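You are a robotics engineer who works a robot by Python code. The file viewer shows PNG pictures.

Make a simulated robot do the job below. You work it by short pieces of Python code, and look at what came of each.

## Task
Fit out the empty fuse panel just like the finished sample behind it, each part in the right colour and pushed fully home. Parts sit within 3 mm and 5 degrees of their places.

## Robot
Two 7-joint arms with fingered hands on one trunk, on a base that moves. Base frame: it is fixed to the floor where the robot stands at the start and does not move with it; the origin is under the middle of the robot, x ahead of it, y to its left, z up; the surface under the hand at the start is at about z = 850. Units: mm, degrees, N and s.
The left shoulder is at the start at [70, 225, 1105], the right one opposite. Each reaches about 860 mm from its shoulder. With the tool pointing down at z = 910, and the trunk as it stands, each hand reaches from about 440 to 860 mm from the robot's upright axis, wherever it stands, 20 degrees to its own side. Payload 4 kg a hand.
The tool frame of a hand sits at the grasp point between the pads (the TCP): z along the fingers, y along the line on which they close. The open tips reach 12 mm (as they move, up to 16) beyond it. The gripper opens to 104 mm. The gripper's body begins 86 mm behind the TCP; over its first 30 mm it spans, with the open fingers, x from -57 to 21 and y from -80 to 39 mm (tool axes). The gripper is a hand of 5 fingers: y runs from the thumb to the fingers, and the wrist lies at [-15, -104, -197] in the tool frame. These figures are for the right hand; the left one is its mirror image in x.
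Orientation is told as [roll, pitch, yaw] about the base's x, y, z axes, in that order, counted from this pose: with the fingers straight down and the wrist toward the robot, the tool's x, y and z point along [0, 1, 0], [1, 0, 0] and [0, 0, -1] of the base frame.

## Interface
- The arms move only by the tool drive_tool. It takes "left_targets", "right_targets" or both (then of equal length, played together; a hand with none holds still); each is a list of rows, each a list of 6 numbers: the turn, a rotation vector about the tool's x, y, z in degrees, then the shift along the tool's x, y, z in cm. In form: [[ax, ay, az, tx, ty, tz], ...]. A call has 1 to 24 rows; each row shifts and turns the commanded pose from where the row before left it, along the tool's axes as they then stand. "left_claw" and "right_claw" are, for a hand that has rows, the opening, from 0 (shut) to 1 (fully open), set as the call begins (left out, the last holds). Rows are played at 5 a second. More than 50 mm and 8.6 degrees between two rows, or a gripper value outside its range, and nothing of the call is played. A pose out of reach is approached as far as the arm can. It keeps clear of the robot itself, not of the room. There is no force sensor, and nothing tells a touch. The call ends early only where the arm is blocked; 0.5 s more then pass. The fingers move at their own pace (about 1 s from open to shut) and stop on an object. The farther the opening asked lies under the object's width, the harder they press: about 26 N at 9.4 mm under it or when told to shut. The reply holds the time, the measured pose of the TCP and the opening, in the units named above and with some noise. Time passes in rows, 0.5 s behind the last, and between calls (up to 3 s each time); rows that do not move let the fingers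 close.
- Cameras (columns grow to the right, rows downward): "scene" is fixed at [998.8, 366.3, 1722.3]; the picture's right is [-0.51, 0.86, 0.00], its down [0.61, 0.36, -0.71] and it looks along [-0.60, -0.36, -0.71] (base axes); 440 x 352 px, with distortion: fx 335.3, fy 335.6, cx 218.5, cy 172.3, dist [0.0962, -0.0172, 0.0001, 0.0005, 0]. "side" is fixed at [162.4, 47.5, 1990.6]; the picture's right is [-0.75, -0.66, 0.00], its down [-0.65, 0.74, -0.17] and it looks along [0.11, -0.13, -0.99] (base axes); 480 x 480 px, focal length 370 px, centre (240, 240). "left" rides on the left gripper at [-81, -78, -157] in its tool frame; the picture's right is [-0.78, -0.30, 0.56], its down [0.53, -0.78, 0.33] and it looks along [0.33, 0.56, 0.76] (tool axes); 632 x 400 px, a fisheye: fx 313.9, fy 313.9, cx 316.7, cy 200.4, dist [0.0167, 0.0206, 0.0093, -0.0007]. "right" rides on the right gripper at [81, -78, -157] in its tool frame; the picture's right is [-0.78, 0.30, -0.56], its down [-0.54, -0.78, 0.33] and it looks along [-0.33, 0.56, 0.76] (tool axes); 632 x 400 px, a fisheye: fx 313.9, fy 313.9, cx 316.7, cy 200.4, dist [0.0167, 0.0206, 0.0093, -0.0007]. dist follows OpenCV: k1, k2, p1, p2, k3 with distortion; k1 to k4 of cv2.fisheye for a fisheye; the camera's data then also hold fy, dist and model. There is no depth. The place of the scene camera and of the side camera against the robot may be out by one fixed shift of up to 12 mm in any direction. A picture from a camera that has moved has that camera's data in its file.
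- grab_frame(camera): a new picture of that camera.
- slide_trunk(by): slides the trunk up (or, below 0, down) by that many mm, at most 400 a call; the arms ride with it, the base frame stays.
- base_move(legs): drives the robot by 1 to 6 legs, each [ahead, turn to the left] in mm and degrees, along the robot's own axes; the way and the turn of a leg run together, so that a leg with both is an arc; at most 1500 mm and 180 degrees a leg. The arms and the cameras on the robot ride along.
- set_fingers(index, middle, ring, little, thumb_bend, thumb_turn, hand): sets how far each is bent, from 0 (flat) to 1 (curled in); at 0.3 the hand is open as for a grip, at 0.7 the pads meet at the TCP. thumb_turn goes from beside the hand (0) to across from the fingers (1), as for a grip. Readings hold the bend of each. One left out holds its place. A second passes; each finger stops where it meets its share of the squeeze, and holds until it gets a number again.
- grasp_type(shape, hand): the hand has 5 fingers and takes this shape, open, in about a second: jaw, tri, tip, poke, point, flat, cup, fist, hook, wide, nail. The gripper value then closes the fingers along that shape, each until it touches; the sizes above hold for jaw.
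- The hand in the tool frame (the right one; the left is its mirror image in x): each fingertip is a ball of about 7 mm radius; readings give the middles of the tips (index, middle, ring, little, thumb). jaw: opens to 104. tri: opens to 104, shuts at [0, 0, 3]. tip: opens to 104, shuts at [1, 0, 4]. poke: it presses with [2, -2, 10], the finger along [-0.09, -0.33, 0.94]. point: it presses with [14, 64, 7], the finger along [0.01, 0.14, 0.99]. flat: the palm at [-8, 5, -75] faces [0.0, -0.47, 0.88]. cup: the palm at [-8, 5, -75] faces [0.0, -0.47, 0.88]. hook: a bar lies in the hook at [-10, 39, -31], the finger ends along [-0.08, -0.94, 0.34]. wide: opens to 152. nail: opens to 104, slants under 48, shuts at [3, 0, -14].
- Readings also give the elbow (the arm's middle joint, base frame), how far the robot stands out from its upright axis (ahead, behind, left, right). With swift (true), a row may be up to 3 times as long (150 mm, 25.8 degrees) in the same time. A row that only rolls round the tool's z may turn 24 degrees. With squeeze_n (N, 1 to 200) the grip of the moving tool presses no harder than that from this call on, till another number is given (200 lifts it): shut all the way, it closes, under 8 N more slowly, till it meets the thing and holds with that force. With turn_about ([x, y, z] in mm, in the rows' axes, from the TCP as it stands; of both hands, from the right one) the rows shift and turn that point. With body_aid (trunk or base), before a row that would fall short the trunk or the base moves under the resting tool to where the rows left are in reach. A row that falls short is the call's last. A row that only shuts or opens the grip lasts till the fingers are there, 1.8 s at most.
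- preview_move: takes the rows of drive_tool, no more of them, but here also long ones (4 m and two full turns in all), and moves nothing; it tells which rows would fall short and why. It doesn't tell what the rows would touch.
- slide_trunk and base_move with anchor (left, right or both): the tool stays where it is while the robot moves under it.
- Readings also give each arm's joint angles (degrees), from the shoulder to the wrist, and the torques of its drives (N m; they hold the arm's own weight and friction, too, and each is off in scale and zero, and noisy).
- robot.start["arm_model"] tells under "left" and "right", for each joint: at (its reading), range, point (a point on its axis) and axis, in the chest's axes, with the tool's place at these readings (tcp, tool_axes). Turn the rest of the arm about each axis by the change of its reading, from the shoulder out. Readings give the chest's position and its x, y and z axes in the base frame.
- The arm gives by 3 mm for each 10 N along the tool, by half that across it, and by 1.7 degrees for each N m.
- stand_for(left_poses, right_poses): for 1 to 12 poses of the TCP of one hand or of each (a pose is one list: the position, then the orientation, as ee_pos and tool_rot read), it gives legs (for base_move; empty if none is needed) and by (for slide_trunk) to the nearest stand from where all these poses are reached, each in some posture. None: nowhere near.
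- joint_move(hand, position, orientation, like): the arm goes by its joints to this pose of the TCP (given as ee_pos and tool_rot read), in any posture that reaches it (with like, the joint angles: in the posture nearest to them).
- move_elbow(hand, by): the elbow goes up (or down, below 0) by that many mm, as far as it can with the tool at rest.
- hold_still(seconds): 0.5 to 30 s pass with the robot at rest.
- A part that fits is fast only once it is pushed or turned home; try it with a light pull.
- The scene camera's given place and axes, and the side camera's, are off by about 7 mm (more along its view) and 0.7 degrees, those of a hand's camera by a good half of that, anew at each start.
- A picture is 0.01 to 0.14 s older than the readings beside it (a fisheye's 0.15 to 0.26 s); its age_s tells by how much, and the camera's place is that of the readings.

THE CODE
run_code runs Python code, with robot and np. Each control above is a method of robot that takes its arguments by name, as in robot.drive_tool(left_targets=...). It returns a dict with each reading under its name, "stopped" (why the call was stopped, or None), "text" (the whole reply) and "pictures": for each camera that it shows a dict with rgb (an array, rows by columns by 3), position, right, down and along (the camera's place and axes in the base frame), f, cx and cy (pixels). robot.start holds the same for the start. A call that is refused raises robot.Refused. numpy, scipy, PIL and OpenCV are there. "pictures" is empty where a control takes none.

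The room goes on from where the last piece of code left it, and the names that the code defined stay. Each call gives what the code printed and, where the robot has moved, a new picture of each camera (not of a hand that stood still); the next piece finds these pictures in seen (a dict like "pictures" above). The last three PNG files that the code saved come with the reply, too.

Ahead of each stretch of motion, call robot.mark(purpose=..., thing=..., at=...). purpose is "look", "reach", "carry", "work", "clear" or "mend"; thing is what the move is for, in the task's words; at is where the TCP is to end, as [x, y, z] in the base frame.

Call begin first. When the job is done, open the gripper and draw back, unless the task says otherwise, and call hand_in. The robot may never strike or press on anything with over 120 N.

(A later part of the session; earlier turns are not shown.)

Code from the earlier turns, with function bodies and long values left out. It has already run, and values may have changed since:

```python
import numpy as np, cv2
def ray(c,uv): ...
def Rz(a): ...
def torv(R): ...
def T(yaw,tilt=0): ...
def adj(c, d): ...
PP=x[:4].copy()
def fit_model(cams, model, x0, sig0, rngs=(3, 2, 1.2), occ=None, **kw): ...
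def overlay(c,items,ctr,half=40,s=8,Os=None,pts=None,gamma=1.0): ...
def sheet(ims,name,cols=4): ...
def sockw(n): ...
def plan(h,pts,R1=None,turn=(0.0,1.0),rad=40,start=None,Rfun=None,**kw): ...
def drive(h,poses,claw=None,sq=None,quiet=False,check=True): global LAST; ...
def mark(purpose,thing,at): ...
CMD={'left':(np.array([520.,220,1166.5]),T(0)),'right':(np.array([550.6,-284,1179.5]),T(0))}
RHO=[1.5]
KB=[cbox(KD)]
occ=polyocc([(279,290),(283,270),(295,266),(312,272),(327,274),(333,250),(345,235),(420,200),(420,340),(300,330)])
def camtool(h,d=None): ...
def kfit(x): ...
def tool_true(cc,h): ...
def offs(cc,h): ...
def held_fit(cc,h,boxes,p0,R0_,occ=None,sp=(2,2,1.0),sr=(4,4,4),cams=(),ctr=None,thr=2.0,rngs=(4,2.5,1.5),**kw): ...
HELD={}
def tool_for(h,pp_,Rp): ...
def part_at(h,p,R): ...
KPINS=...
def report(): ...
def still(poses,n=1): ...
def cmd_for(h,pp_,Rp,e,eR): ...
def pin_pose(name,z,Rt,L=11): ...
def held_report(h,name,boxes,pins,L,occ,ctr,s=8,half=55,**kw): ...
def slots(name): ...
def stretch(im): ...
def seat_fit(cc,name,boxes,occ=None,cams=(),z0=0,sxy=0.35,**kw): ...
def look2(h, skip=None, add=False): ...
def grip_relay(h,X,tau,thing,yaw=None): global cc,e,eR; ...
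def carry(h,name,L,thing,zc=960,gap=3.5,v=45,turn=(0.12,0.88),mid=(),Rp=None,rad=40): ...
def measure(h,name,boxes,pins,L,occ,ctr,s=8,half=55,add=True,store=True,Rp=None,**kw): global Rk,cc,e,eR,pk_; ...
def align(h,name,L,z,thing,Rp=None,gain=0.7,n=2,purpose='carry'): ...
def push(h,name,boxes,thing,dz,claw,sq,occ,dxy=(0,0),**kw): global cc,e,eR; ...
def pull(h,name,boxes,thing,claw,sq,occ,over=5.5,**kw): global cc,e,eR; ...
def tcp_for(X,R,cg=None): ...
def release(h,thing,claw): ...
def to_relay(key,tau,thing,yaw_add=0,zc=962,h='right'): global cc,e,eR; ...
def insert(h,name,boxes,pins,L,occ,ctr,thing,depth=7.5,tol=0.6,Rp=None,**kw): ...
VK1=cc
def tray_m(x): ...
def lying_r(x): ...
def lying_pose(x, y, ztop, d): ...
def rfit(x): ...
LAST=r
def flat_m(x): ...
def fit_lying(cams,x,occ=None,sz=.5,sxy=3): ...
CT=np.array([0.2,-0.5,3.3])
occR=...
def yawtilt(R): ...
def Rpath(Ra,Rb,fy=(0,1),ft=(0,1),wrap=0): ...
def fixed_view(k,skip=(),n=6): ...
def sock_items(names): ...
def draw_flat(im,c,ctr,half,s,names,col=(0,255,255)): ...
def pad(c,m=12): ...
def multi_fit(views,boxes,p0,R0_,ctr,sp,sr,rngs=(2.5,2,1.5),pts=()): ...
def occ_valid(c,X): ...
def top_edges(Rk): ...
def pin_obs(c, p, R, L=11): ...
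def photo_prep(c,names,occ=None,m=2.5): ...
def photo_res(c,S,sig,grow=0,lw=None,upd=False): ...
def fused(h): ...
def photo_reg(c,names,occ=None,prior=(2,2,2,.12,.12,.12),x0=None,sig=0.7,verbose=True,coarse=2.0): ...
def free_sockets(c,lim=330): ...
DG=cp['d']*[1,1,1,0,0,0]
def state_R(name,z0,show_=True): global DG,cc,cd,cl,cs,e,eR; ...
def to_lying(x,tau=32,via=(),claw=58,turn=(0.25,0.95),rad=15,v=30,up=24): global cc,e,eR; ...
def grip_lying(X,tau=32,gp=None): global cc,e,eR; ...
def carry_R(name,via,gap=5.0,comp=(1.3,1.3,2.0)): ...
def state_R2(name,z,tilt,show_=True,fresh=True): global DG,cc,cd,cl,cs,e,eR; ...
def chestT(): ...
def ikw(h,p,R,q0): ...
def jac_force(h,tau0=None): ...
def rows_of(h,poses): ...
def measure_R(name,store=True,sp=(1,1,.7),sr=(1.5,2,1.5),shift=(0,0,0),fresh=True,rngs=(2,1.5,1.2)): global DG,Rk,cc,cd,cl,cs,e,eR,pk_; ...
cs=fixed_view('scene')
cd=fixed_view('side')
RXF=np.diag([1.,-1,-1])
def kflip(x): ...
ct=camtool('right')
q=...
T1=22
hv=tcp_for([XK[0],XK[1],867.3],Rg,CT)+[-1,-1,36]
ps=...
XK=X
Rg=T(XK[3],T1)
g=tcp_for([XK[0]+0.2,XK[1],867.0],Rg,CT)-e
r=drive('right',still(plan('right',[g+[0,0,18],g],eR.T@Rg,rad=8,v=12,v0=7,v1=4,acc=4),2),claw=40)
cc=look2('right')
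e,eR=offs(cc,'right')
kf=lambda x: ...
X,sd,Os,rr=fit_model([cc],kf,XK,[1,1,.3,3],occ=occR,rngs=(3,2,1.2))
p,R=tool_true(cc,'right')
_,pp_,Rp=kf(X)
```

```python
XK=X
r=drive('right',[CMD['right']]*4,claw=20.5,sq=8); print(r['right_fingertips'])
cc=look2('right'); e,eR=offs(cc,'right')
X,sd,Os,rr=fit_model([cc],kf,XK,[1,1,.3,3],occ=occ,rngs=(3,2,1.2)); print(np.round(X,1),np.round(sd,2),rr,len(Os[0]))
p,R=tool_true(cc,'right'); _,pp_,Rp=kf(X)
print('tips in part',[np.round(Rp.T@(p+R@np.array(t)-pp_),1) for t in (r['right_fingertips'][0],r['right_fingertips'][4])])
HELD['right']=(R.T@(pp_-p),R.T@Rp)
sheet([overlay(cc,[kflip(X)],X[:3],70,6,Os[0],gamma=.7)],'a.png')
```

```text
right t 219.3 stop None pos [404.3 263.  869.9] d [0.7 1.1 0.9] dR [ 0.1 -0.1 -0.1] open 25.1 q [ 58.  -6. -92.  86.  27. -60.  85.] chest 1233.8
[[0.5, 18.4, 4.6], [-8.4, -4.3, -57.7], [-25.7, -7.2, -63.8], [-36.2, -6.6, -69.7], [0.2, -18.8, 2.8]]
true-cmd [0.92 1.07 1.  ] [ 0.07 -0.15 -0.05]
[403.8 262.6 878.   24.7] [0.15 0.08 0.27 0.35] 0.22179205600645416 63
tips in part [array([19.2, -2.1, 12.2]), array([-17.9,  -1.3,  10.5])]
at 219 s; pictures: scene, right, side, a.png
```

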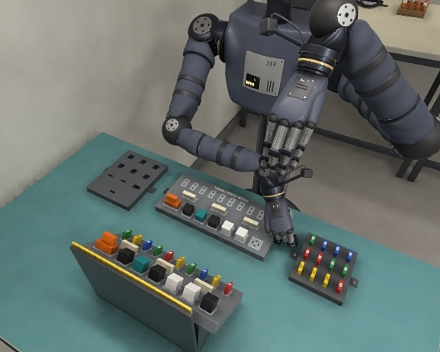

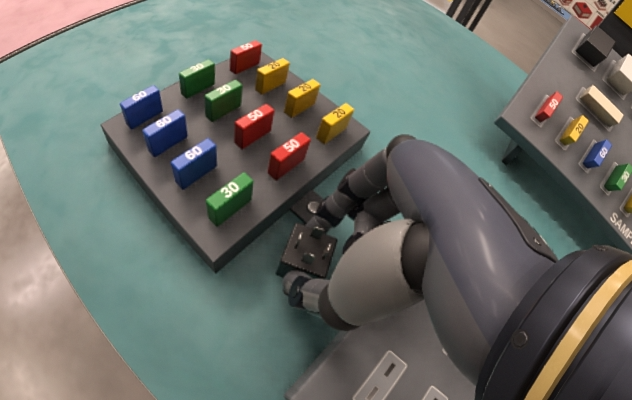

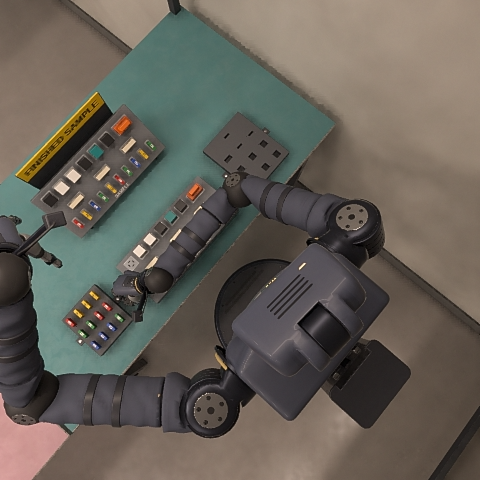

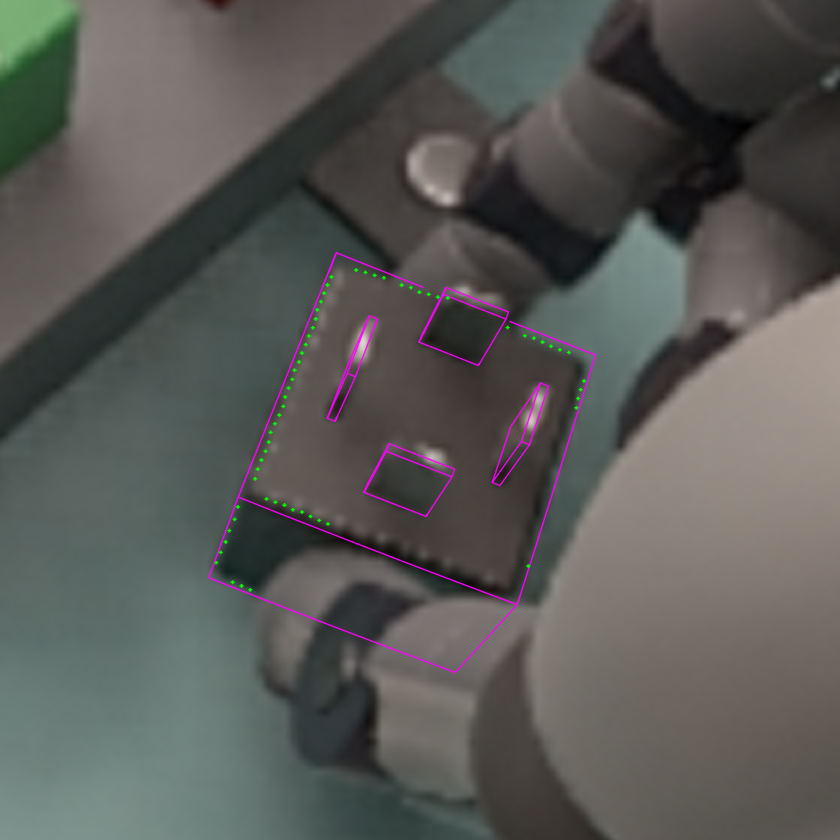

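```python
def corners(boxes,p,R): return np.array([p+R@np.array([b[i][0],b[j][1],b[k][2]],float) for b in boxes for i in (0,1) for j in (0,1) for k in (0,1)])
p=CMD['right'][0]
for tau in (-68,-64):
    Rh=T(90,tau); hv=tcp_for([371,165,892],Rh,CT); pp_,Rp=part_at('right',hv,Rh); low=corners(KB,pp_,Rp)[:,2].min(); hv[2]+=877.9-low-1.0
    ps=plan('right',[[p[0]-2,p[1]-2,928],[hv[0],hv[1]+4,930],hv],Rh,turn=(0.15,0.88),Rfun=Rpath(CMD['right'][1],Rh),rad=(22,20),v=30,w=8.3,v0=8,v1=3,acc=8)
    print(tau,np.round(hv,1),len(ps),np.round(Rp[:,2],2)); print(robot.preview_move(right_targets=rows_of('right',ps[:24]))['text'][:400])
```

```text
-68 [368.  165.5 891. ] 18 [1. 0. 0.]
every row is in reach
right fingertips at the last pose, as now bent (base frame): [[372.0, 185.0, 890.0], [319.0, 162.0, 920.0], [319.0, 159.0, 939.0], [317.0, 159.0, 951.0], [371.0, 147.0, 891.0]]
-64 [368.1 165.5 892.1] 18 [ 1.    0.   -0.07]
every row is in reach
right fingertips at the last pose, as now bent (base frame): [[372.0, 185.0, 891.0], [321.0, 162.0, 925.0], [322.0, 159.0, 943.0], [321.0, 159.0, 956.0], [371.0, 147.0, 892.0]]
at 219 s; pictures: scene, side
```

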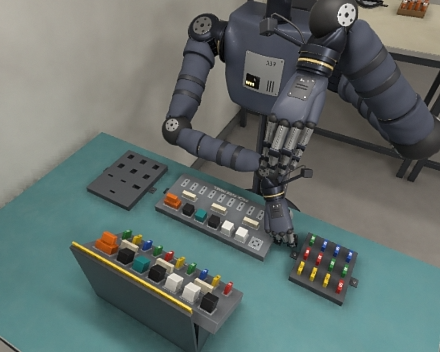

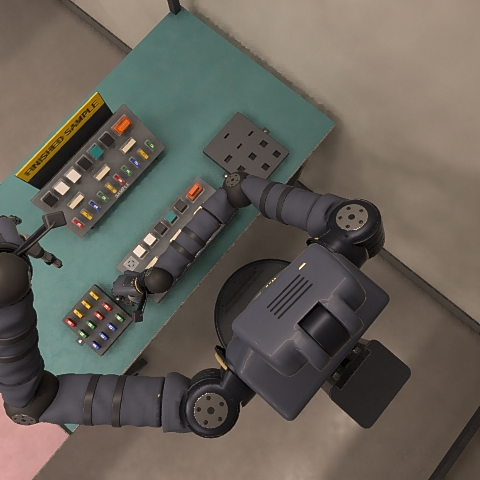

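```python
Rh=T(90,-65.5); hv=tcp_for([371,165,892],Rh,CT); pp_,Rp=part_at('right',hv,Rh); low=corners(KB,pp_,Rp)[:,2].min(); hv[2]+=877.9-low-0.8
hv+=[-1.5,-1,0]
ps=plan('right',[[p[0]-2,p[1]-2,928],[hv[0],hv[1]+4,930],hv],Rh,turn=(0.15,0.88),Rfun=Rpath(CMD['right'][1],Rh),rad=(22,20),v=30,w=8.3,v0=8,v1=3,acc=8)
mark('mend','black relay',hv)
r=drive('right',still(ps,2)); print(r['right_elbow'],r['right_joint torques'])
cf=fused('right'); cc=adj(cf,DG) if False else cf
e,eR=offs(cc,'right'); p,R=tool_true(cc,'right'); pp_,Rp=part_at('right',p,R)
cs=fixed_view('scene'); cd=fixed_view('side'); cl=pad(fixed_view('left',(),4))
print(np.round(corners(KB,pp_,Rp)[:,2].min(),1))
sheet([overlay(cc,[(KB+KPINS,pp_,Rp)],pp_,60,7,gamma=.6)]+[overlay(c_,[(KB+KPINS,pp_,Rp)],pp_,21,20,gamma=.6) for c_ in (cs,cd,cl)],'a.png',2)
```

```text
right t 223.7 stop None pos [367.  165.2 891.7] d [ 0.4  0.7 -0.2] dR [0.2 0.  0.2] open 25.1 q [  55.    1. -115.  111.  -23.  -79.   20.] chest 1235.3
[337.1, -211.2, 1036.4] [9.64, -3.52, 5.16, 3.68, -0.83, -0.1, -0.07]
true-cmd [0.56 0.07 0.07] [0.1  0.02 0.17]
877.2
at 224 s; pictures: scene, right, side, a.png
```

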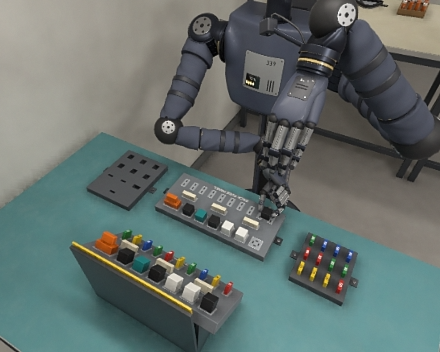

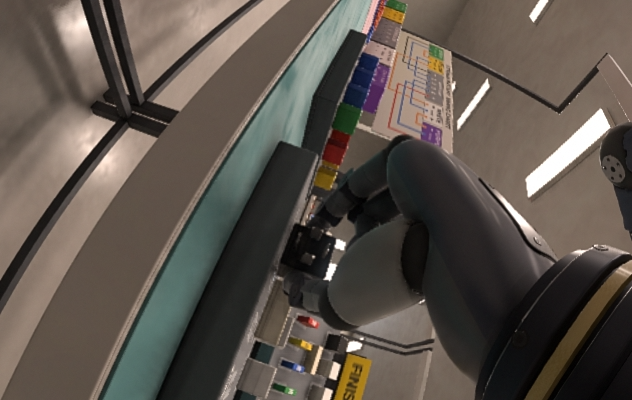

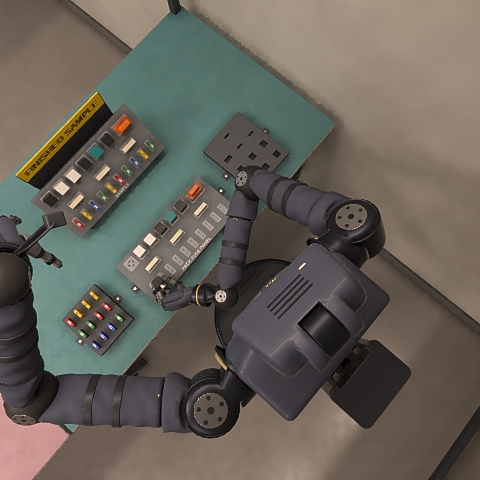

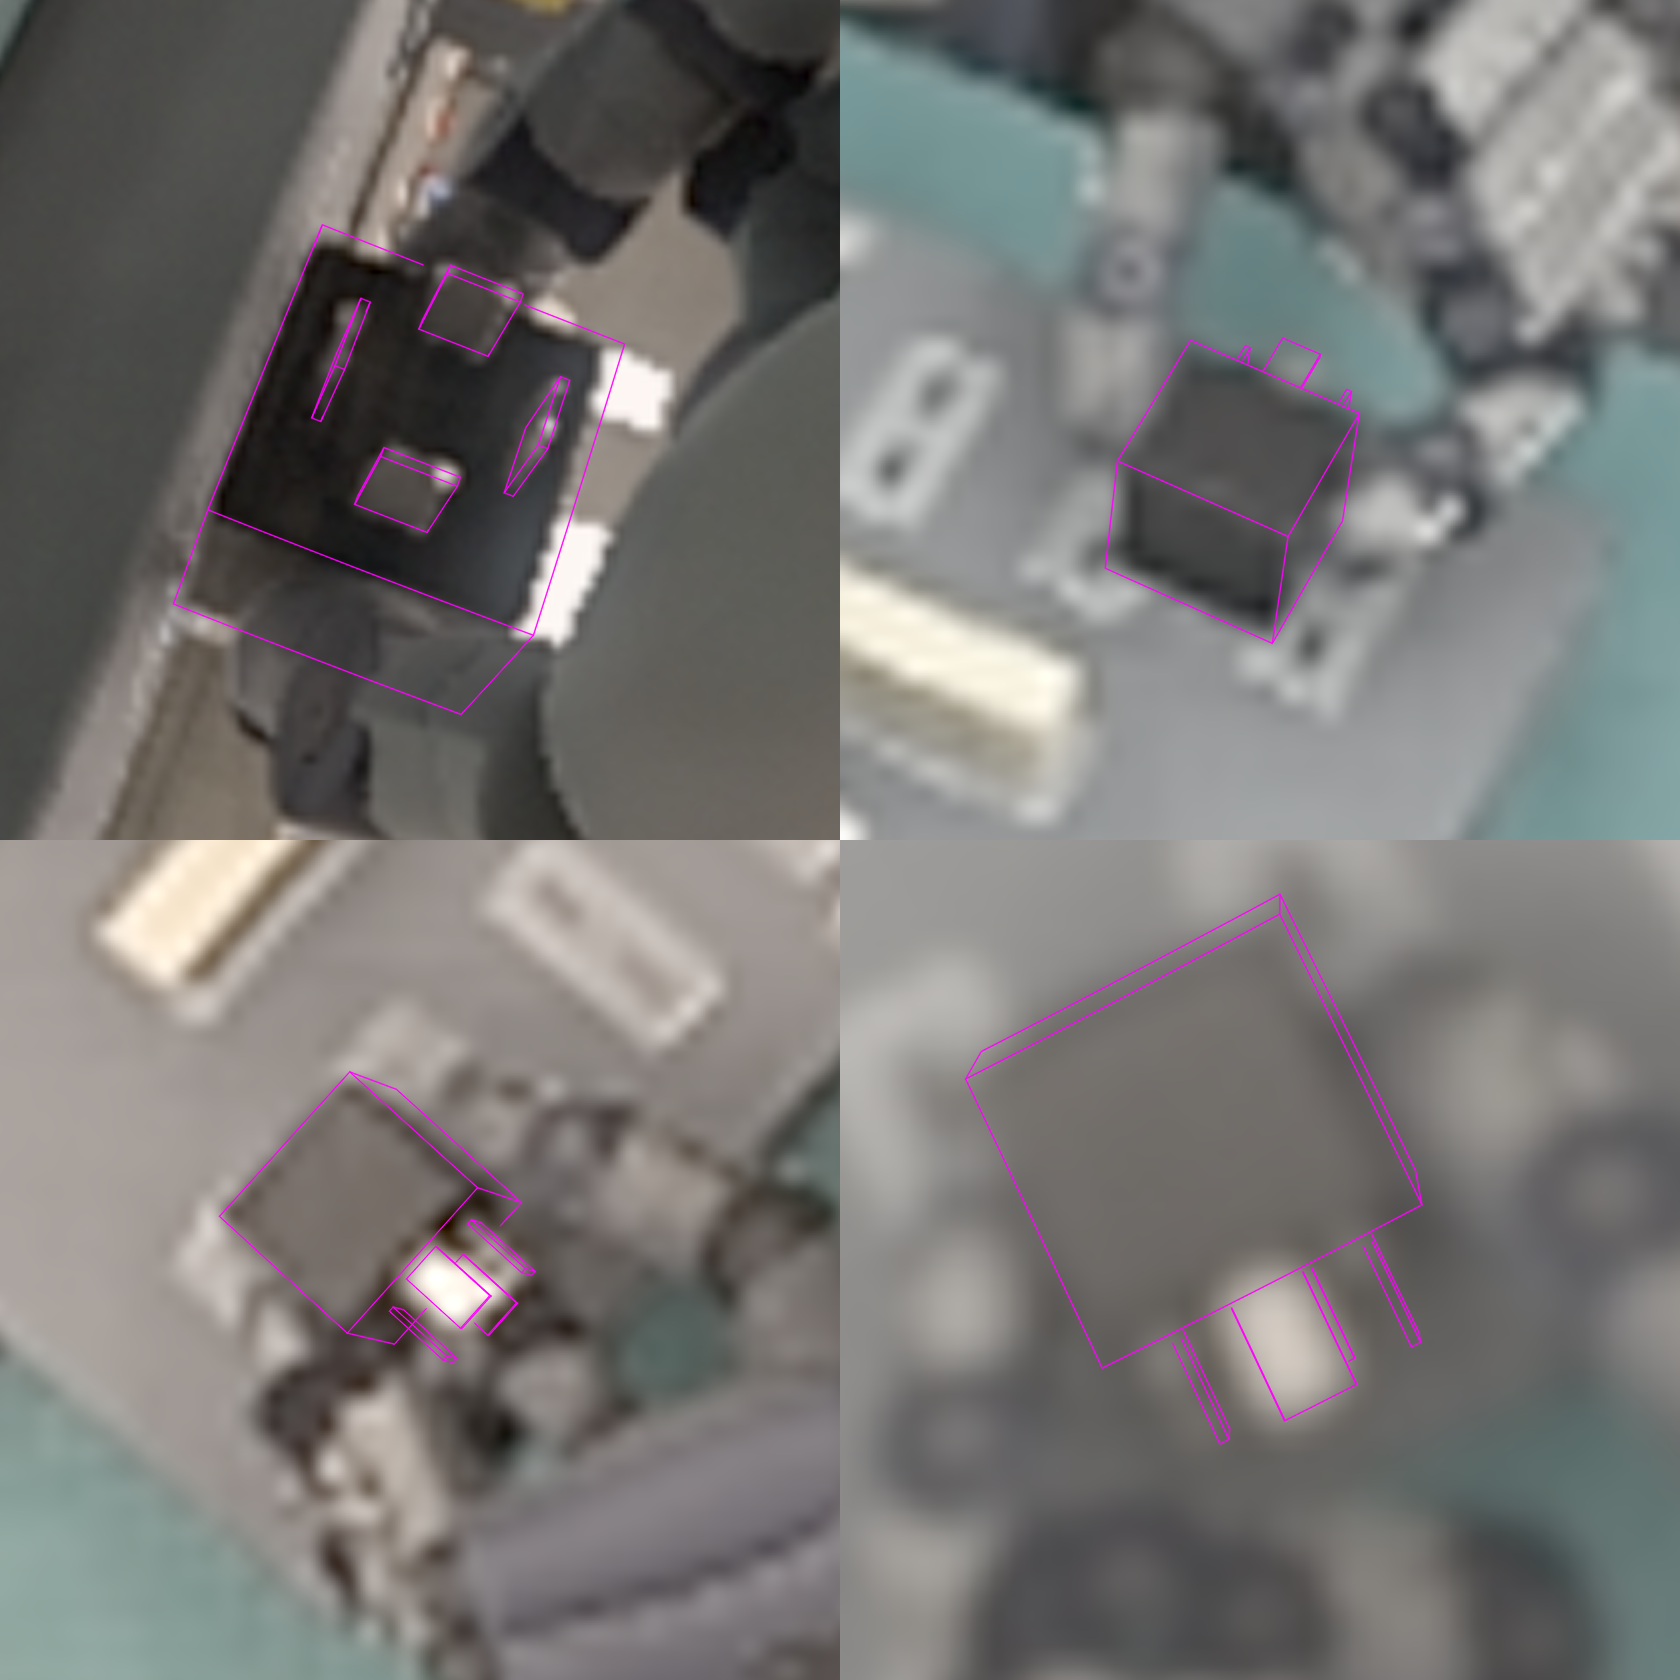

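```python
C=pp_+Rp@[0,0,13]; C[2]=891.8; print(C,torv(Rp))
def roll(h,g,R,X2,Rg,e2,lift=2.5,w=8.3,cg=None,pre=2):
    cg=CT if cg is None else cg
    g2=tcp_for(X2,Rg,cg)-e2; f=Rpath(R,Rg); ang=np.linalg.norm(torv(R.T@Rg)); n=int(np.ceil(ang/w+0.7))
    st=np.ones(n); st[0]=0.6; st[-1]=0.7; A=np.cumsum(st)/st.sum()
    ps=[(g,R)]*pre
    for a in A:
        Ra=f(a); Xa=(g+R@cg)*(1-a)+(g2+Rg@cg)*a+[0,0,lift*np.sin(np.pi*a)]; ps.append((tcp_for(Xa,Ra,cg),Ra))
    return ps
g,R=CMD['right']; Rg=T(90,29)
ps=roll('right',g,R,C+[0.5,0,0.3],Rg,np.array([0.8,0.5,1.0])); print(len(ps))
mark('mend','black relay',ps[-1][0])
r=drive('right',still(ps,2),claw=40); print(r['right_elbow'])
cc=look2('right',('F0','F1')); e,eR=offs(cc,'right')
Rl=lambda a:Rz(a)@np.array([[0,0,1.],[0,1,0],[-1,0,0]])   # part z -> +x
kl=lambda x:(KB,np.array(x[:3])-Rl(x[3])@[0,0,13],Rl(x[3]))
X,sd,Os,rr=fit_model([cc],kl,[*C,0],[2,2,.3,5],occ=occR,rngs=(4,2.5,1.5,1.2)); print(np.round(X,1),np.round(sd,2),rr,len(Os[0]))
p,R=tool_true(cc,'right'); _,pp_,Rp=kl(X)
print('tips in part',[np.round(Rp.T@(p+R@np.array(t)-pp_),1) for t in (r['right_fingertips'][0],r['right_fingertips'][4])])
sheet([overlay(cc,[(KB+KPINS,pp_,Rp)],X[:3],70,6,Os[0],gamma=.7)],'a.png')
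```

```text
[372.09221012 163.74293855 891.8       ] [70.81309501 71.33106644 68.28318111]
15
right t 228.2 stop None pos [373.6 164.6 894.4] d [0.  0.9 0.5] dR [-0.1  0.  -0.1] open 39.3 q [ 61.   4. -81.  76. 100. -64. -20.] chest 1235.0
[358.9, -226.3, 1079.6]
true-cmd [-1.1   0.63  1.08] [-0.02  0.07 -0.07]
[ 3.734e+02  1.641e+02  8.914e+02 -2.000e-01] [0.05 0.15 0.26 0.34] 0.20224091796160285 103
tips in part [array([ 0.1, 26.8, 10.5]), array([ -0.8, -27.9,  10.8])]
at 228 s; pictures: scene, right, side, a.png
```

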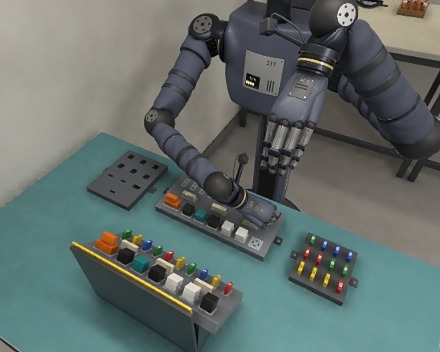

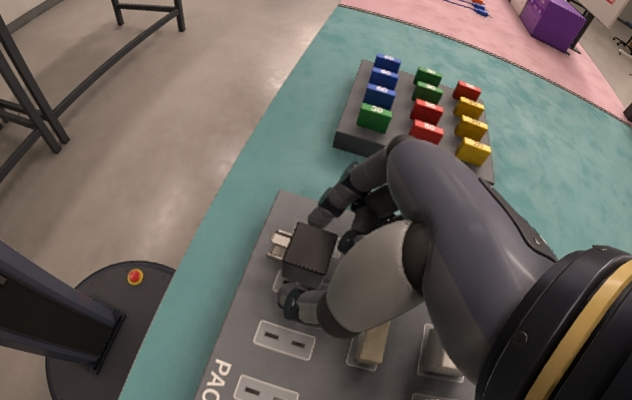

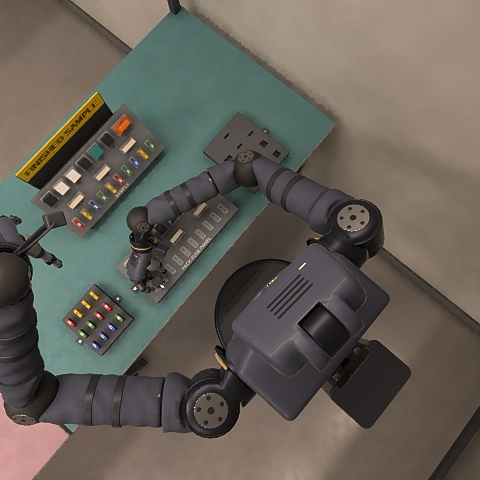

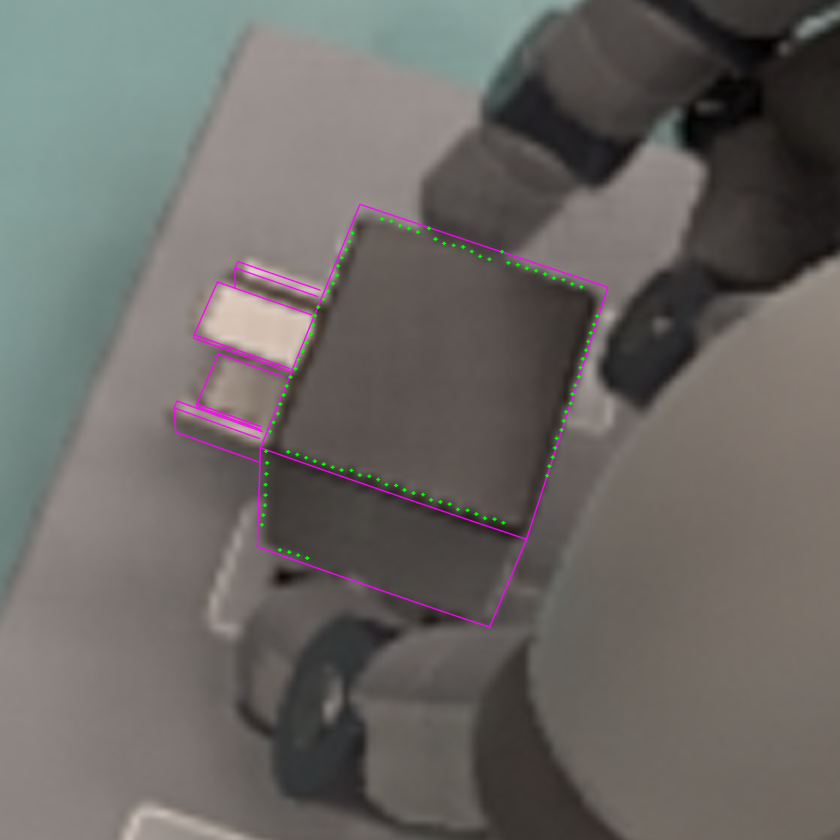

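```python
g,R=CMD['right']; g=g+[2.2,0.4,0]; mark('mend','black relay',g); XL=X
r=drive('right',[(g,R)]*4,claw=20.5,sq=8); print(r['right_fingertips'])
cc=look2('right',('F0','F1')); e,eR=offs(cc,'right')
X,sd,Os,rr=fit_model([cc],kl,XL,[1,1,.3,3],occ=occ,rngs=(3,2,1.2)); print(np.round(X,1),np.round(sd,2),rr,len(Os[0]))
p,R=tool_true(cc,'right'); _,pp_,Rp=kl(X)
print('tips in part',[np.round(Rp.T@(p+R@np.array(t)-pp_),1) for t in (r['right_fingertips'][0],r['right_fingertips'][4])])
HELD['right']=(R.T@(pp_-p),R.T@Rp)
sheet([overlay(cc,[(KB+KPINS,pp_,Rp)],X[:3],70,6,Os[0],gamma=.7)],'a.png')
```

```text
right t 229.4 stop None pos [376.6 163.9 896.2] d [ 0.8 -0.2  2.3] dR [-0.2 -0.1  0. ] open 26.4 q [ 61.   3. -81.  75. 100. -64. -20.] chest 1235.0
[[-0.2, 18.0, 4.6], [-8.0, -3.7, -49.4], [-24.7, -6.7, -57.8], [-36.1, -7.7, -64.4], [-0.1, -21.3, 3.6]]
true-cmd [-1.12  0.46  1.69] [-0.07 -0.02 -0.02]
[3.733e+02 1.627e+02 8.914e+02 3.000e-01] [0.05 0.16 0.26 0.34] 0.1404564331105246 84
tips in part [array([-0. , 19.9, 12.4]), array([ -1. , -19.4,  12.6])]
at 229 s; pictures: scene, right, side, a.png
```

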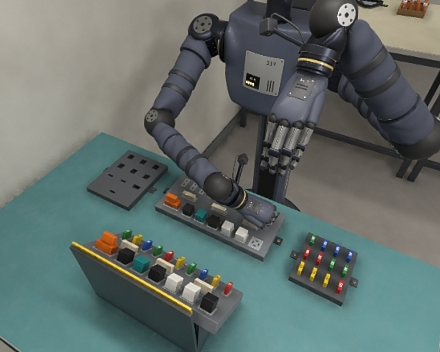

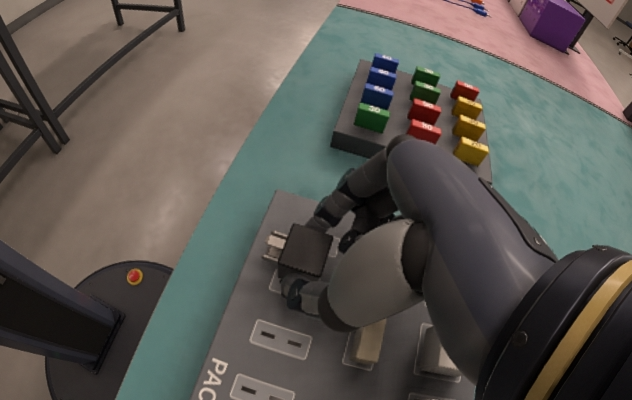

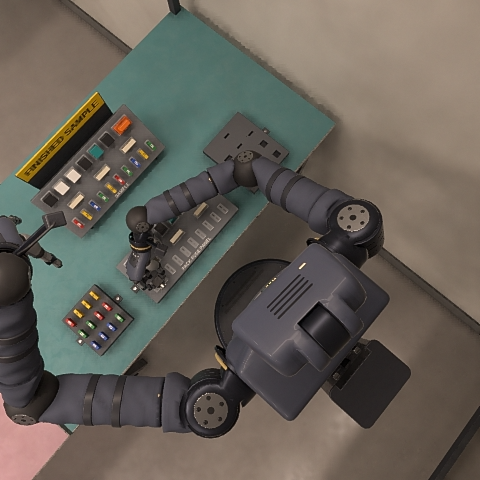

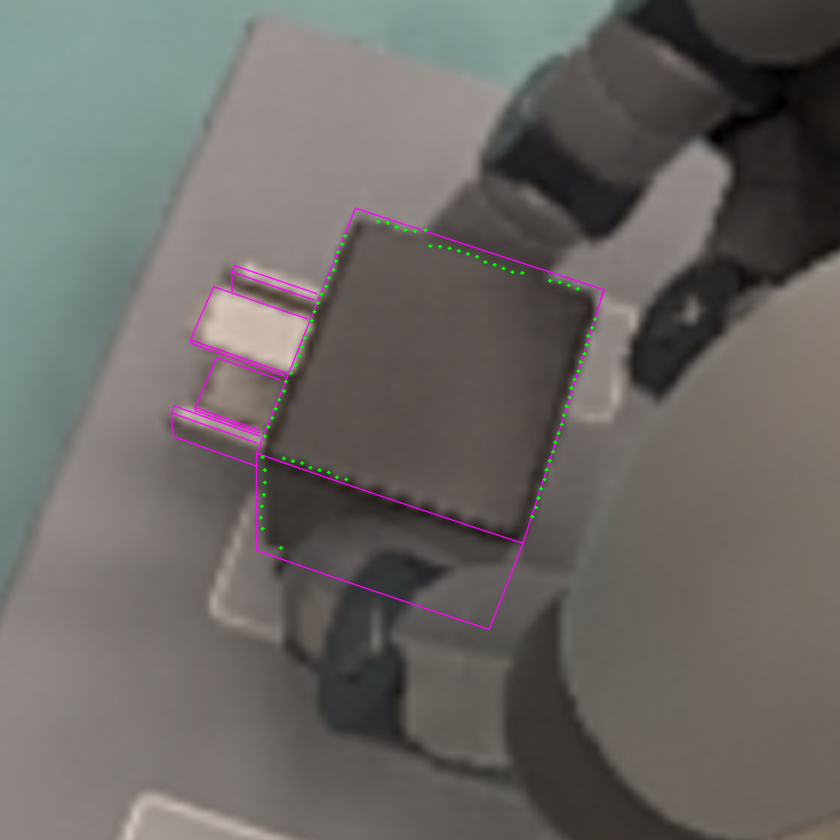

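```python
g,R=CMD['right']
Rst=Rz(0.3)
cands=[tool_for('right',np.array([374.,165,877.8+11]),Rz(a)) for a in (0,90,180,270)]
hv,Rh=min(cands,key=lambda c_:np.linalg.norm(torv(c_[1].T@T(90,-61)))); print(np.round(hv,1),yawtilt(Rh))
hv=hv-[0.6,0.4,0.2]
ps=roll('right',g,R,hv+Rh@CT+[0,0,5],Rh,np.zeros(3),lift=0,pre=0)
n=len(ps); up=np.interp(np.arange(n),[0,1,2,n-3,n-1],[5,11,15,8,0])
ps=[(g,R),(g+[0,0,4],R)]+[(p_+[0,0,u+2*(1-i/n)],R_) for i,((p_,R_),u) in enumerate(zip(ps,up))]+[(hv+[0,0,2],Rh),(hv,Rh)]
print([round(corners(KB+KPINS,*part_at('right',p_,R_))[:,2].min()-877.8,1) for p_,R_ in ps])
mark('mend','black relay',hv)
r=drive('right',still(ps,2)); print(r['right_joint torques'])
cf=fused('right'); cc=photo_reg(cf,['F2','F3'],x0=DG) if False else cf
e,eR=offs(cc,'right'); p,R=tool_true(cc,'right'); pp_,Rp=part_at('right',p,R)
cs=fixed_view('scene',('F0','F1')); cd=fixed_view('side',('F0','F1')); cl=pad(fixed_view('left',('F0','F1'),4))
print(np.round(corners(KB+KPINS,pp_,Rp)[:,2].min(),1))
sheet([overlay(cc,[(KB+KPINS,pp_,Rp)],pp_,60,7,gamma=.6),overlay(cc,[],pp_,60,7,gamma=.6)]+[overlay(c_,[(KB+KPINS,pp_,Rp)],pp_,21,20,gamma=.6) for c_ in (cs,cl)],'a.png',2)
```

```text
[369.8 166.9 903.1] (np.float64(89.92894839147014), np.float64(-61.02323337739348))
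[np.float64(-2.1), np.float64(1.9), np.float64(4.7), np.float64(10.5), np.float64(14.6), np.float64(13.3), np.float64(11.5), np.float64(10.1), np.float64(9.1), np.float64(8.7), np.float64(8.7), np.float64(9.3), np.float64(7.3), np.float64(5.0), np.float64(1.8), np.float64(-0.2)]
right t 233.1 stop None pos [370.4 167.  903.1] d [1.2 0.5 0.2] dR [-0.  -0.4 -0. ] open 26.1 q [  61.   -1. -115.  113.  -15.  -79.   24.] chest 1236.1
[10.09, -3.29, 5.31, 3.15, -0.89, -0.02, -0.09]
true-cmd [0.31 0.25 0.4 ] [ 0.03 -0.37 -0.02]
878.0
at 233 s; pictures: scene, right, side, a.png
```

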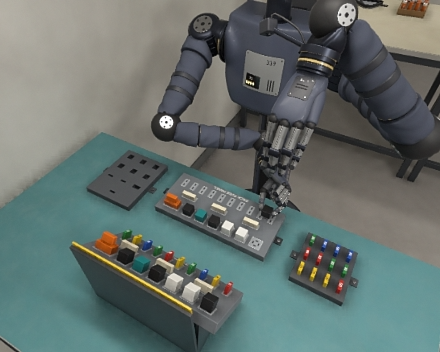

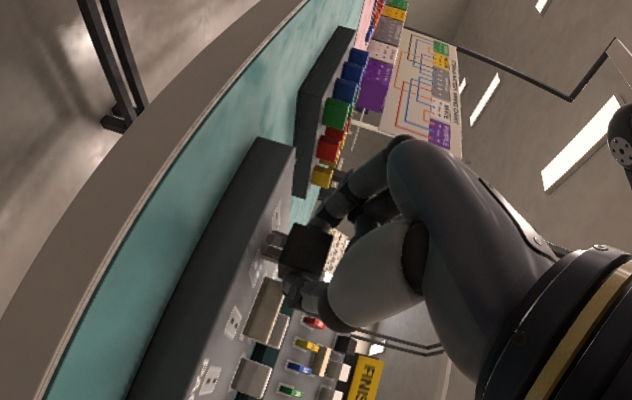

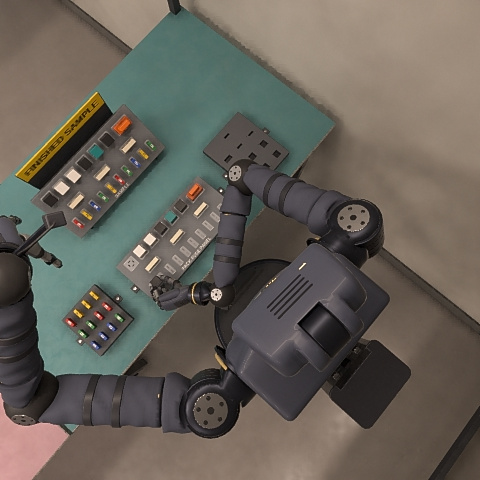

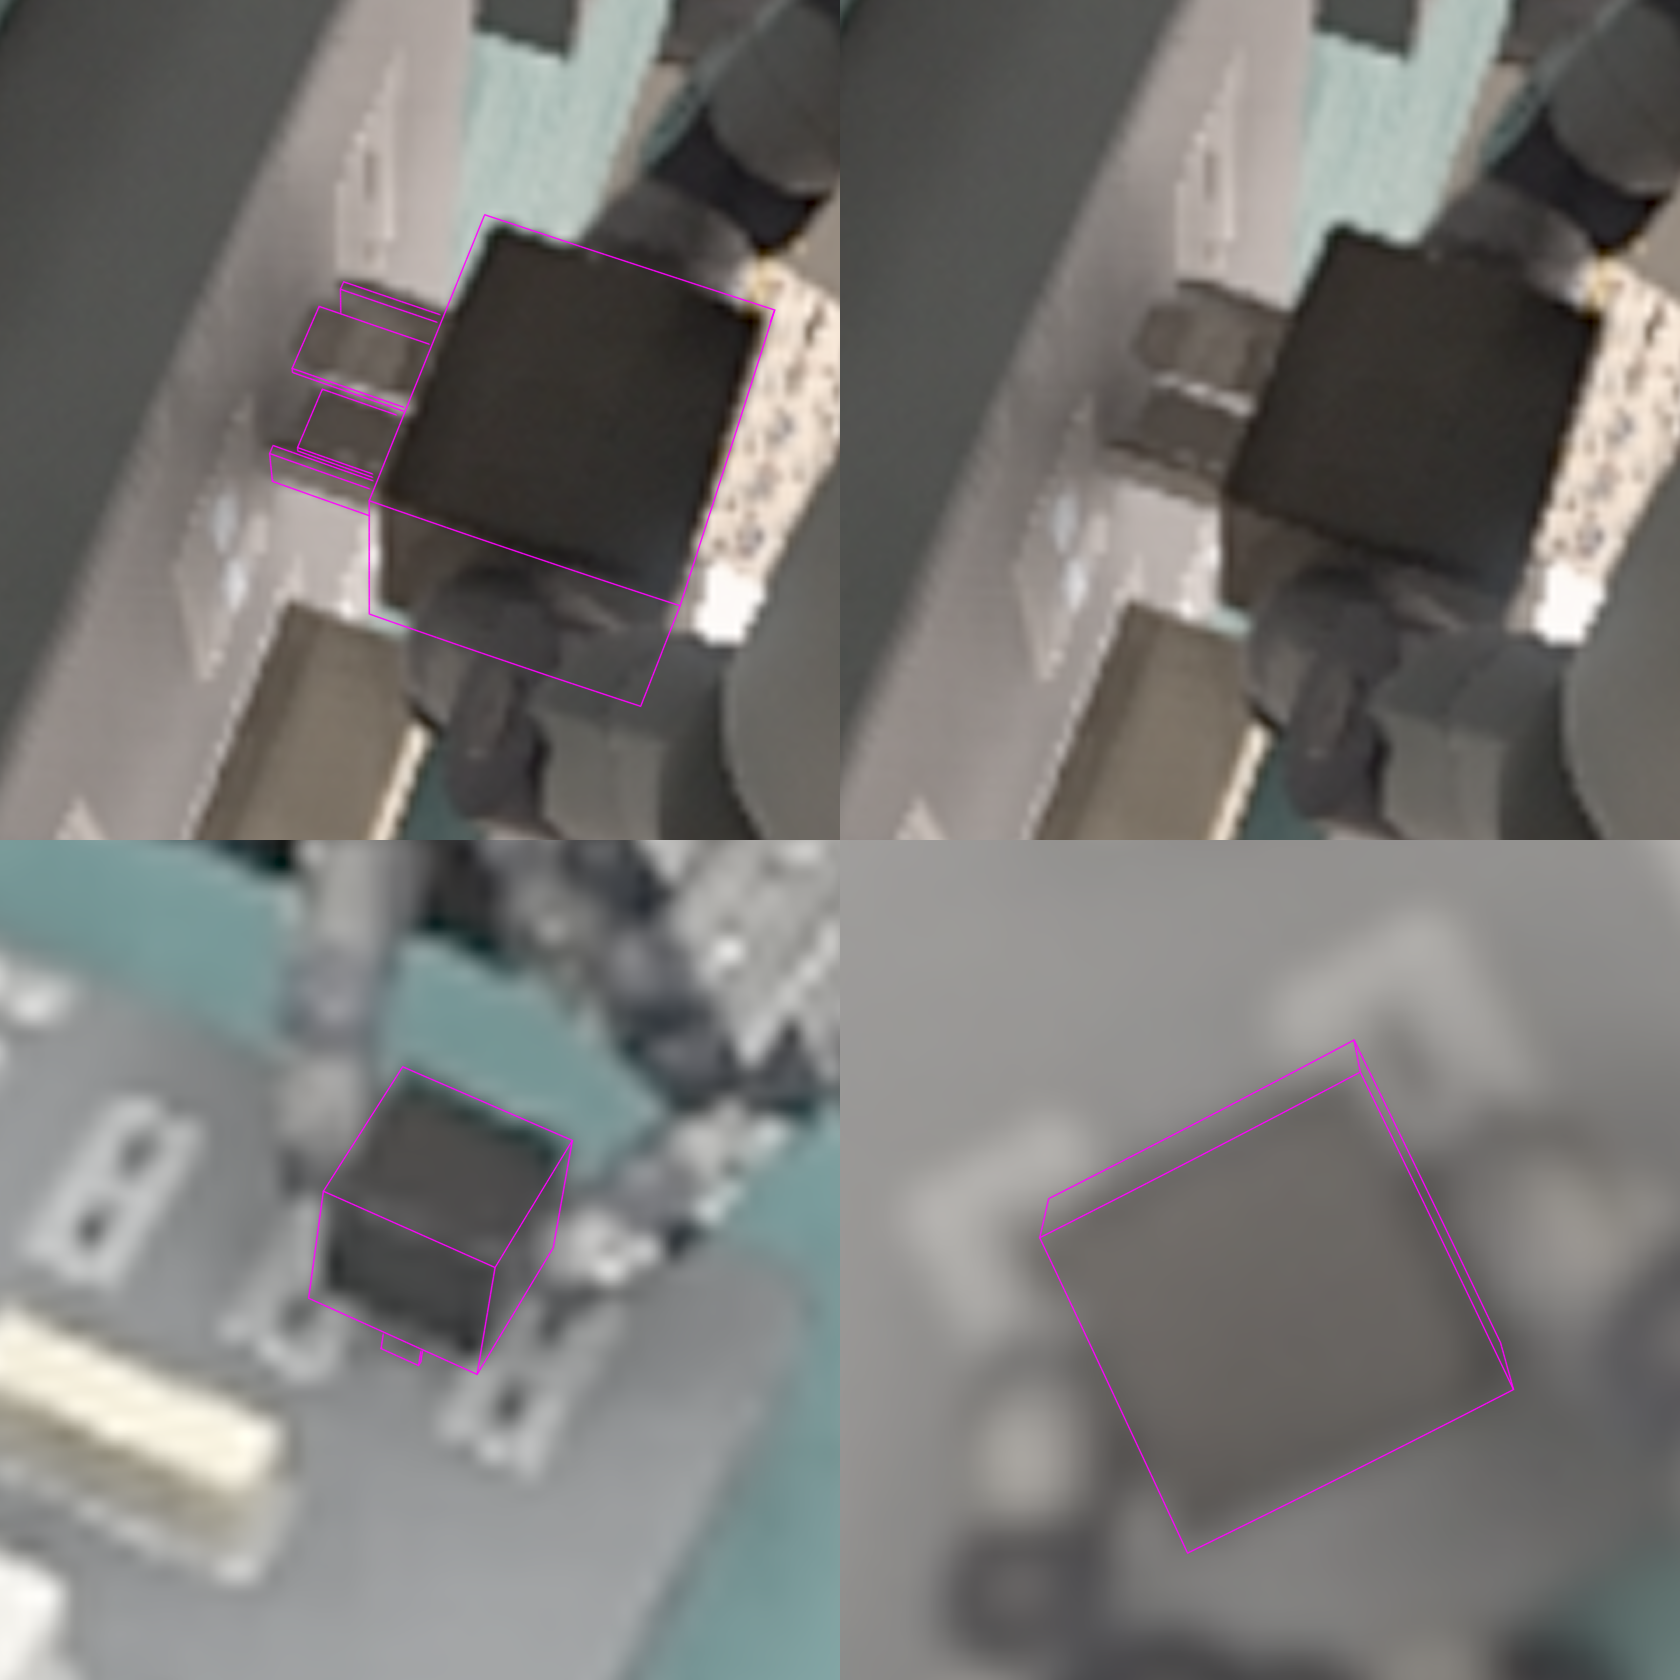

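```python
C=pp_.copy(); C[2]=888.8
g,R=CMD['right']; g=g+[0,0,-0.5]; Rg=T(90,-10)
drive('right',[(g,R)],quiet=True)
ps=roll('right',g,R,C+[0.3,0,16.6],Rg,np.array([0.0,0.5,1.0]),lift=1.5); print(len(ps))
mark('mend','black relay',ps[-1][0])
r=drive('right',still(ps,2),claw=40); print(r['right_elbow'])
cc=look2('right',('F0','F1')); e,eR=offs(cc,'right')
X,sd,Os,rr=fit_model([cc],kfit,[*C,0],[2,2,.3,5],occ=occR,rngs=(4,2.5,1.5,1.2)); print(np.round(X,1),np.round(sd,2),rr,len(Os[0]))
p,R=tool_true(cc,'right'); _,pp_,Rp=kfit(X)
print('tips in part',[np.round(Rp.T@(p+R@np.array(t)-pp_),1) for t in (r['right_fingertips'][0],r['right_fingertips'][4])])
sheet([overlay(cc,[(KB+KPINS,pp_,Rp)],X[:3]+[0,0,13],70,6,Os[0],gamma=.7)],'a.png')
```

```text
9
right t 236.9 stop None pos [373.6 165.3 908.5] d [-0.1  0.4  0.8] dR [-0.1 -0.1 -0.1] open 41.3 q [ 70.   8. -95. 105.  53. -53.  11.] chest 1234.1
[379.8, -248.3, 1122.2]
true-cmd [-0.2  -0.19  1.26] [-0.07 -0.14 -0.13]
[3.744e+02 1.647e+02 8.890e+02 1.000e-01] [0.15 0.13 0.23 0.41] 0.12213130430383727 122
tips in part [array([-0.2, 27.1, 15.9]), array([ -0.3, -28.1,  17.4])]
at 237 s; pictures: scene, right, side, a.png
```

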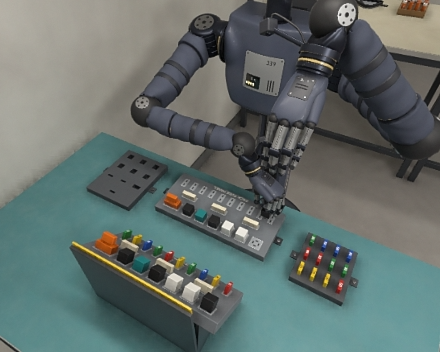

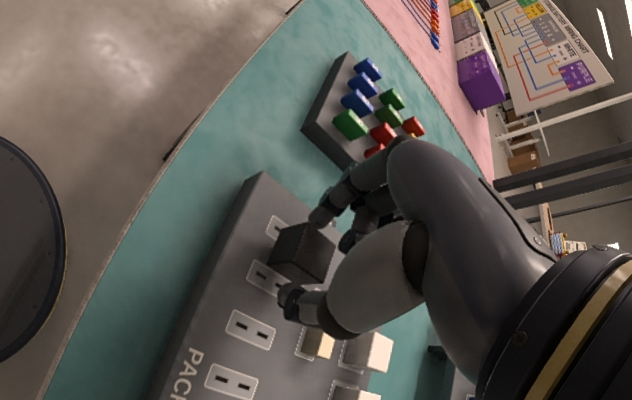

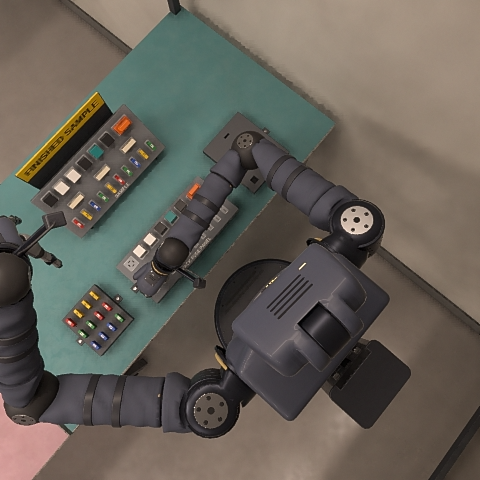

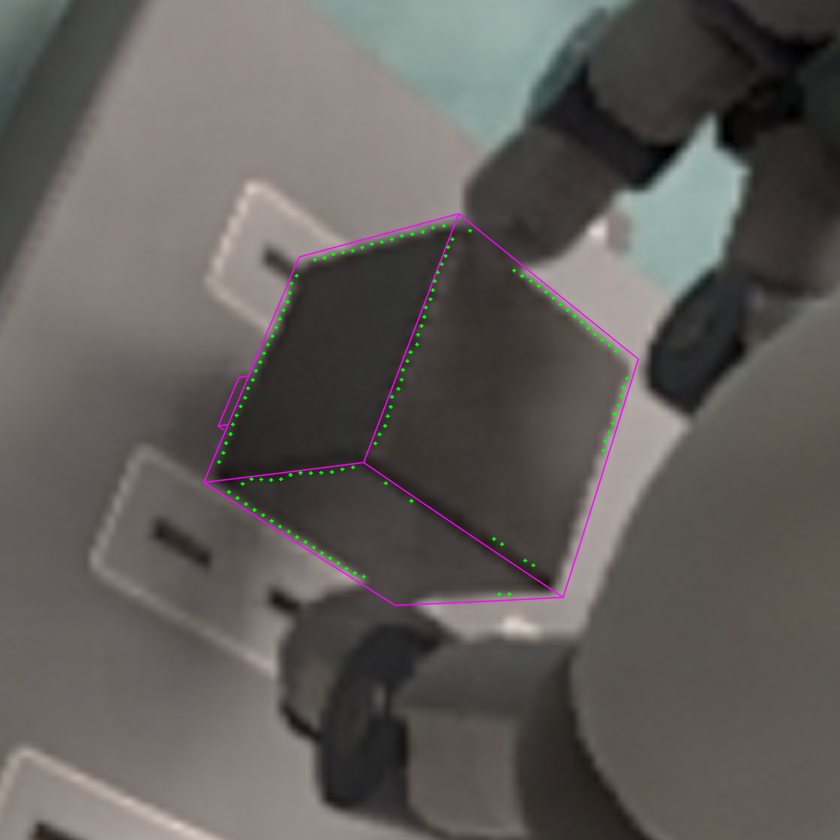

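```python
g,R=CMD['right']; g=g+[0,0.6,0.3]; mark('reach','black relay',g); XS=X.copy(); XS[3]+=90
r=drive('right',[(g,R)]*6,claw=20.5,sq=8); print(r['right_fingertips'])
cc=look2('right',('F0','F1')); e,eR=offs(cc,'right')
pk_,Rk,Os=held_fit(cc,'right',KB,np.array(XS[:3]),Rz(XS[3]),occ,ctr=(0,0,16),inner=0.2,sp=(2,2,.4),sr=(1.5,1.5,3))
p,R=tool_true(cc,'right'); HELD['right']=(R.T@(pk_-p),R.T@Rk)
tp=[np.round(Rk.T@(p+R@np.array(t)-pk_),1) for t in (r['right_fingertips'][0],r['right_fingertips'][4])]; print(tp)
sheet([overlay(cc,[(KB,pk_,Rk)],pk_+[0,0,15],55,7,Os[0],gamma=0.8)],'b.png')
assert abs(tp[0][1])<2.5 and abs(tp[1][1])<2.5 and 23<r['right_opening']<27.5
hv,Rh=tool_for('right',sockw('K0')+[0,0,11+3.5],Rz(PP[3])); hv=hv-[0.8,0.5,0.8]; print(hv,yawtilt(Rh)); mark('carry','black relay',hv); p=CMD['right'][0]
r=drive('right',still(plan('right',[[p[0]+2,p[1],945],[hv[0]-2,hv[1],945],hv],Rh,turn=(0.12,0.85),rad=25,v=30,w=8.3,v0=8,v1=4,acc=8),2))
tips=measure('right','K0',KB,KPINS,11,occ,(0,0,16),inner=0.2,sp=(1,1,.5),sr=(2.5,1.5,1.5))
```

```text
right t 238.8 stop None pos [374.2 165.6 907.4] d [ 0.5  0.1 -0.6] dR [-0.1 -0.2 -0.1] open 24.5 q [ 70.   7. -95. 105.  53. -53.  11.] chest 1234.0
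[[0.2, 16.9, 3.8], [-8.3, -3.9, -56.0], [-25.9, -6.4, -62.9], [-36.1, -6.6, -69.1], [0.0, -19.6, 3.6]]
true-cmd [-0.43  0.18  0.54] [-0.09 -0.22 -0.08]
fit shift [ 0.08 -0.13 -0.06] rot [-0.06  0.47  0.06] sd [0.23 0.22 0.34 0.74 0.67 0.58] res 0.09 [103]
[array([17.9,  0.6, 15.8]), array([-18.6,   0.6,  16. ])]
[476.00560758 179.38042376 911.07541369] (np.float64(1.0808424470014524), np.float64(-10.68508285206649))
right t 242.3 stop None pos [476.6 178.2 912. ] d [ 0.6 -1.2  0.9] dR [-0.3 -0.2  0. ] open 24.5 q [ 67. -17. -90.  74.  30. -99.  83.] chest 1235.6
true-cmd [ 1.07 -1.35  1.83] [-0.33 -0.3   0.16]
fit shift [-0.06 -0.02  0.09] rot [ 0.95  0.52 -0.62] sd [0.25 0.24 0.38 0.61 0.69 0.52] res 0.11 [107]
part vs socket [ 0.17 -1.72 15.62] [ 0.61  0.22 -0.46] pin tips [ 0.13 -1.61  4.62]
at 242 s; pictures: scene, right, side, b.png, a.png
```

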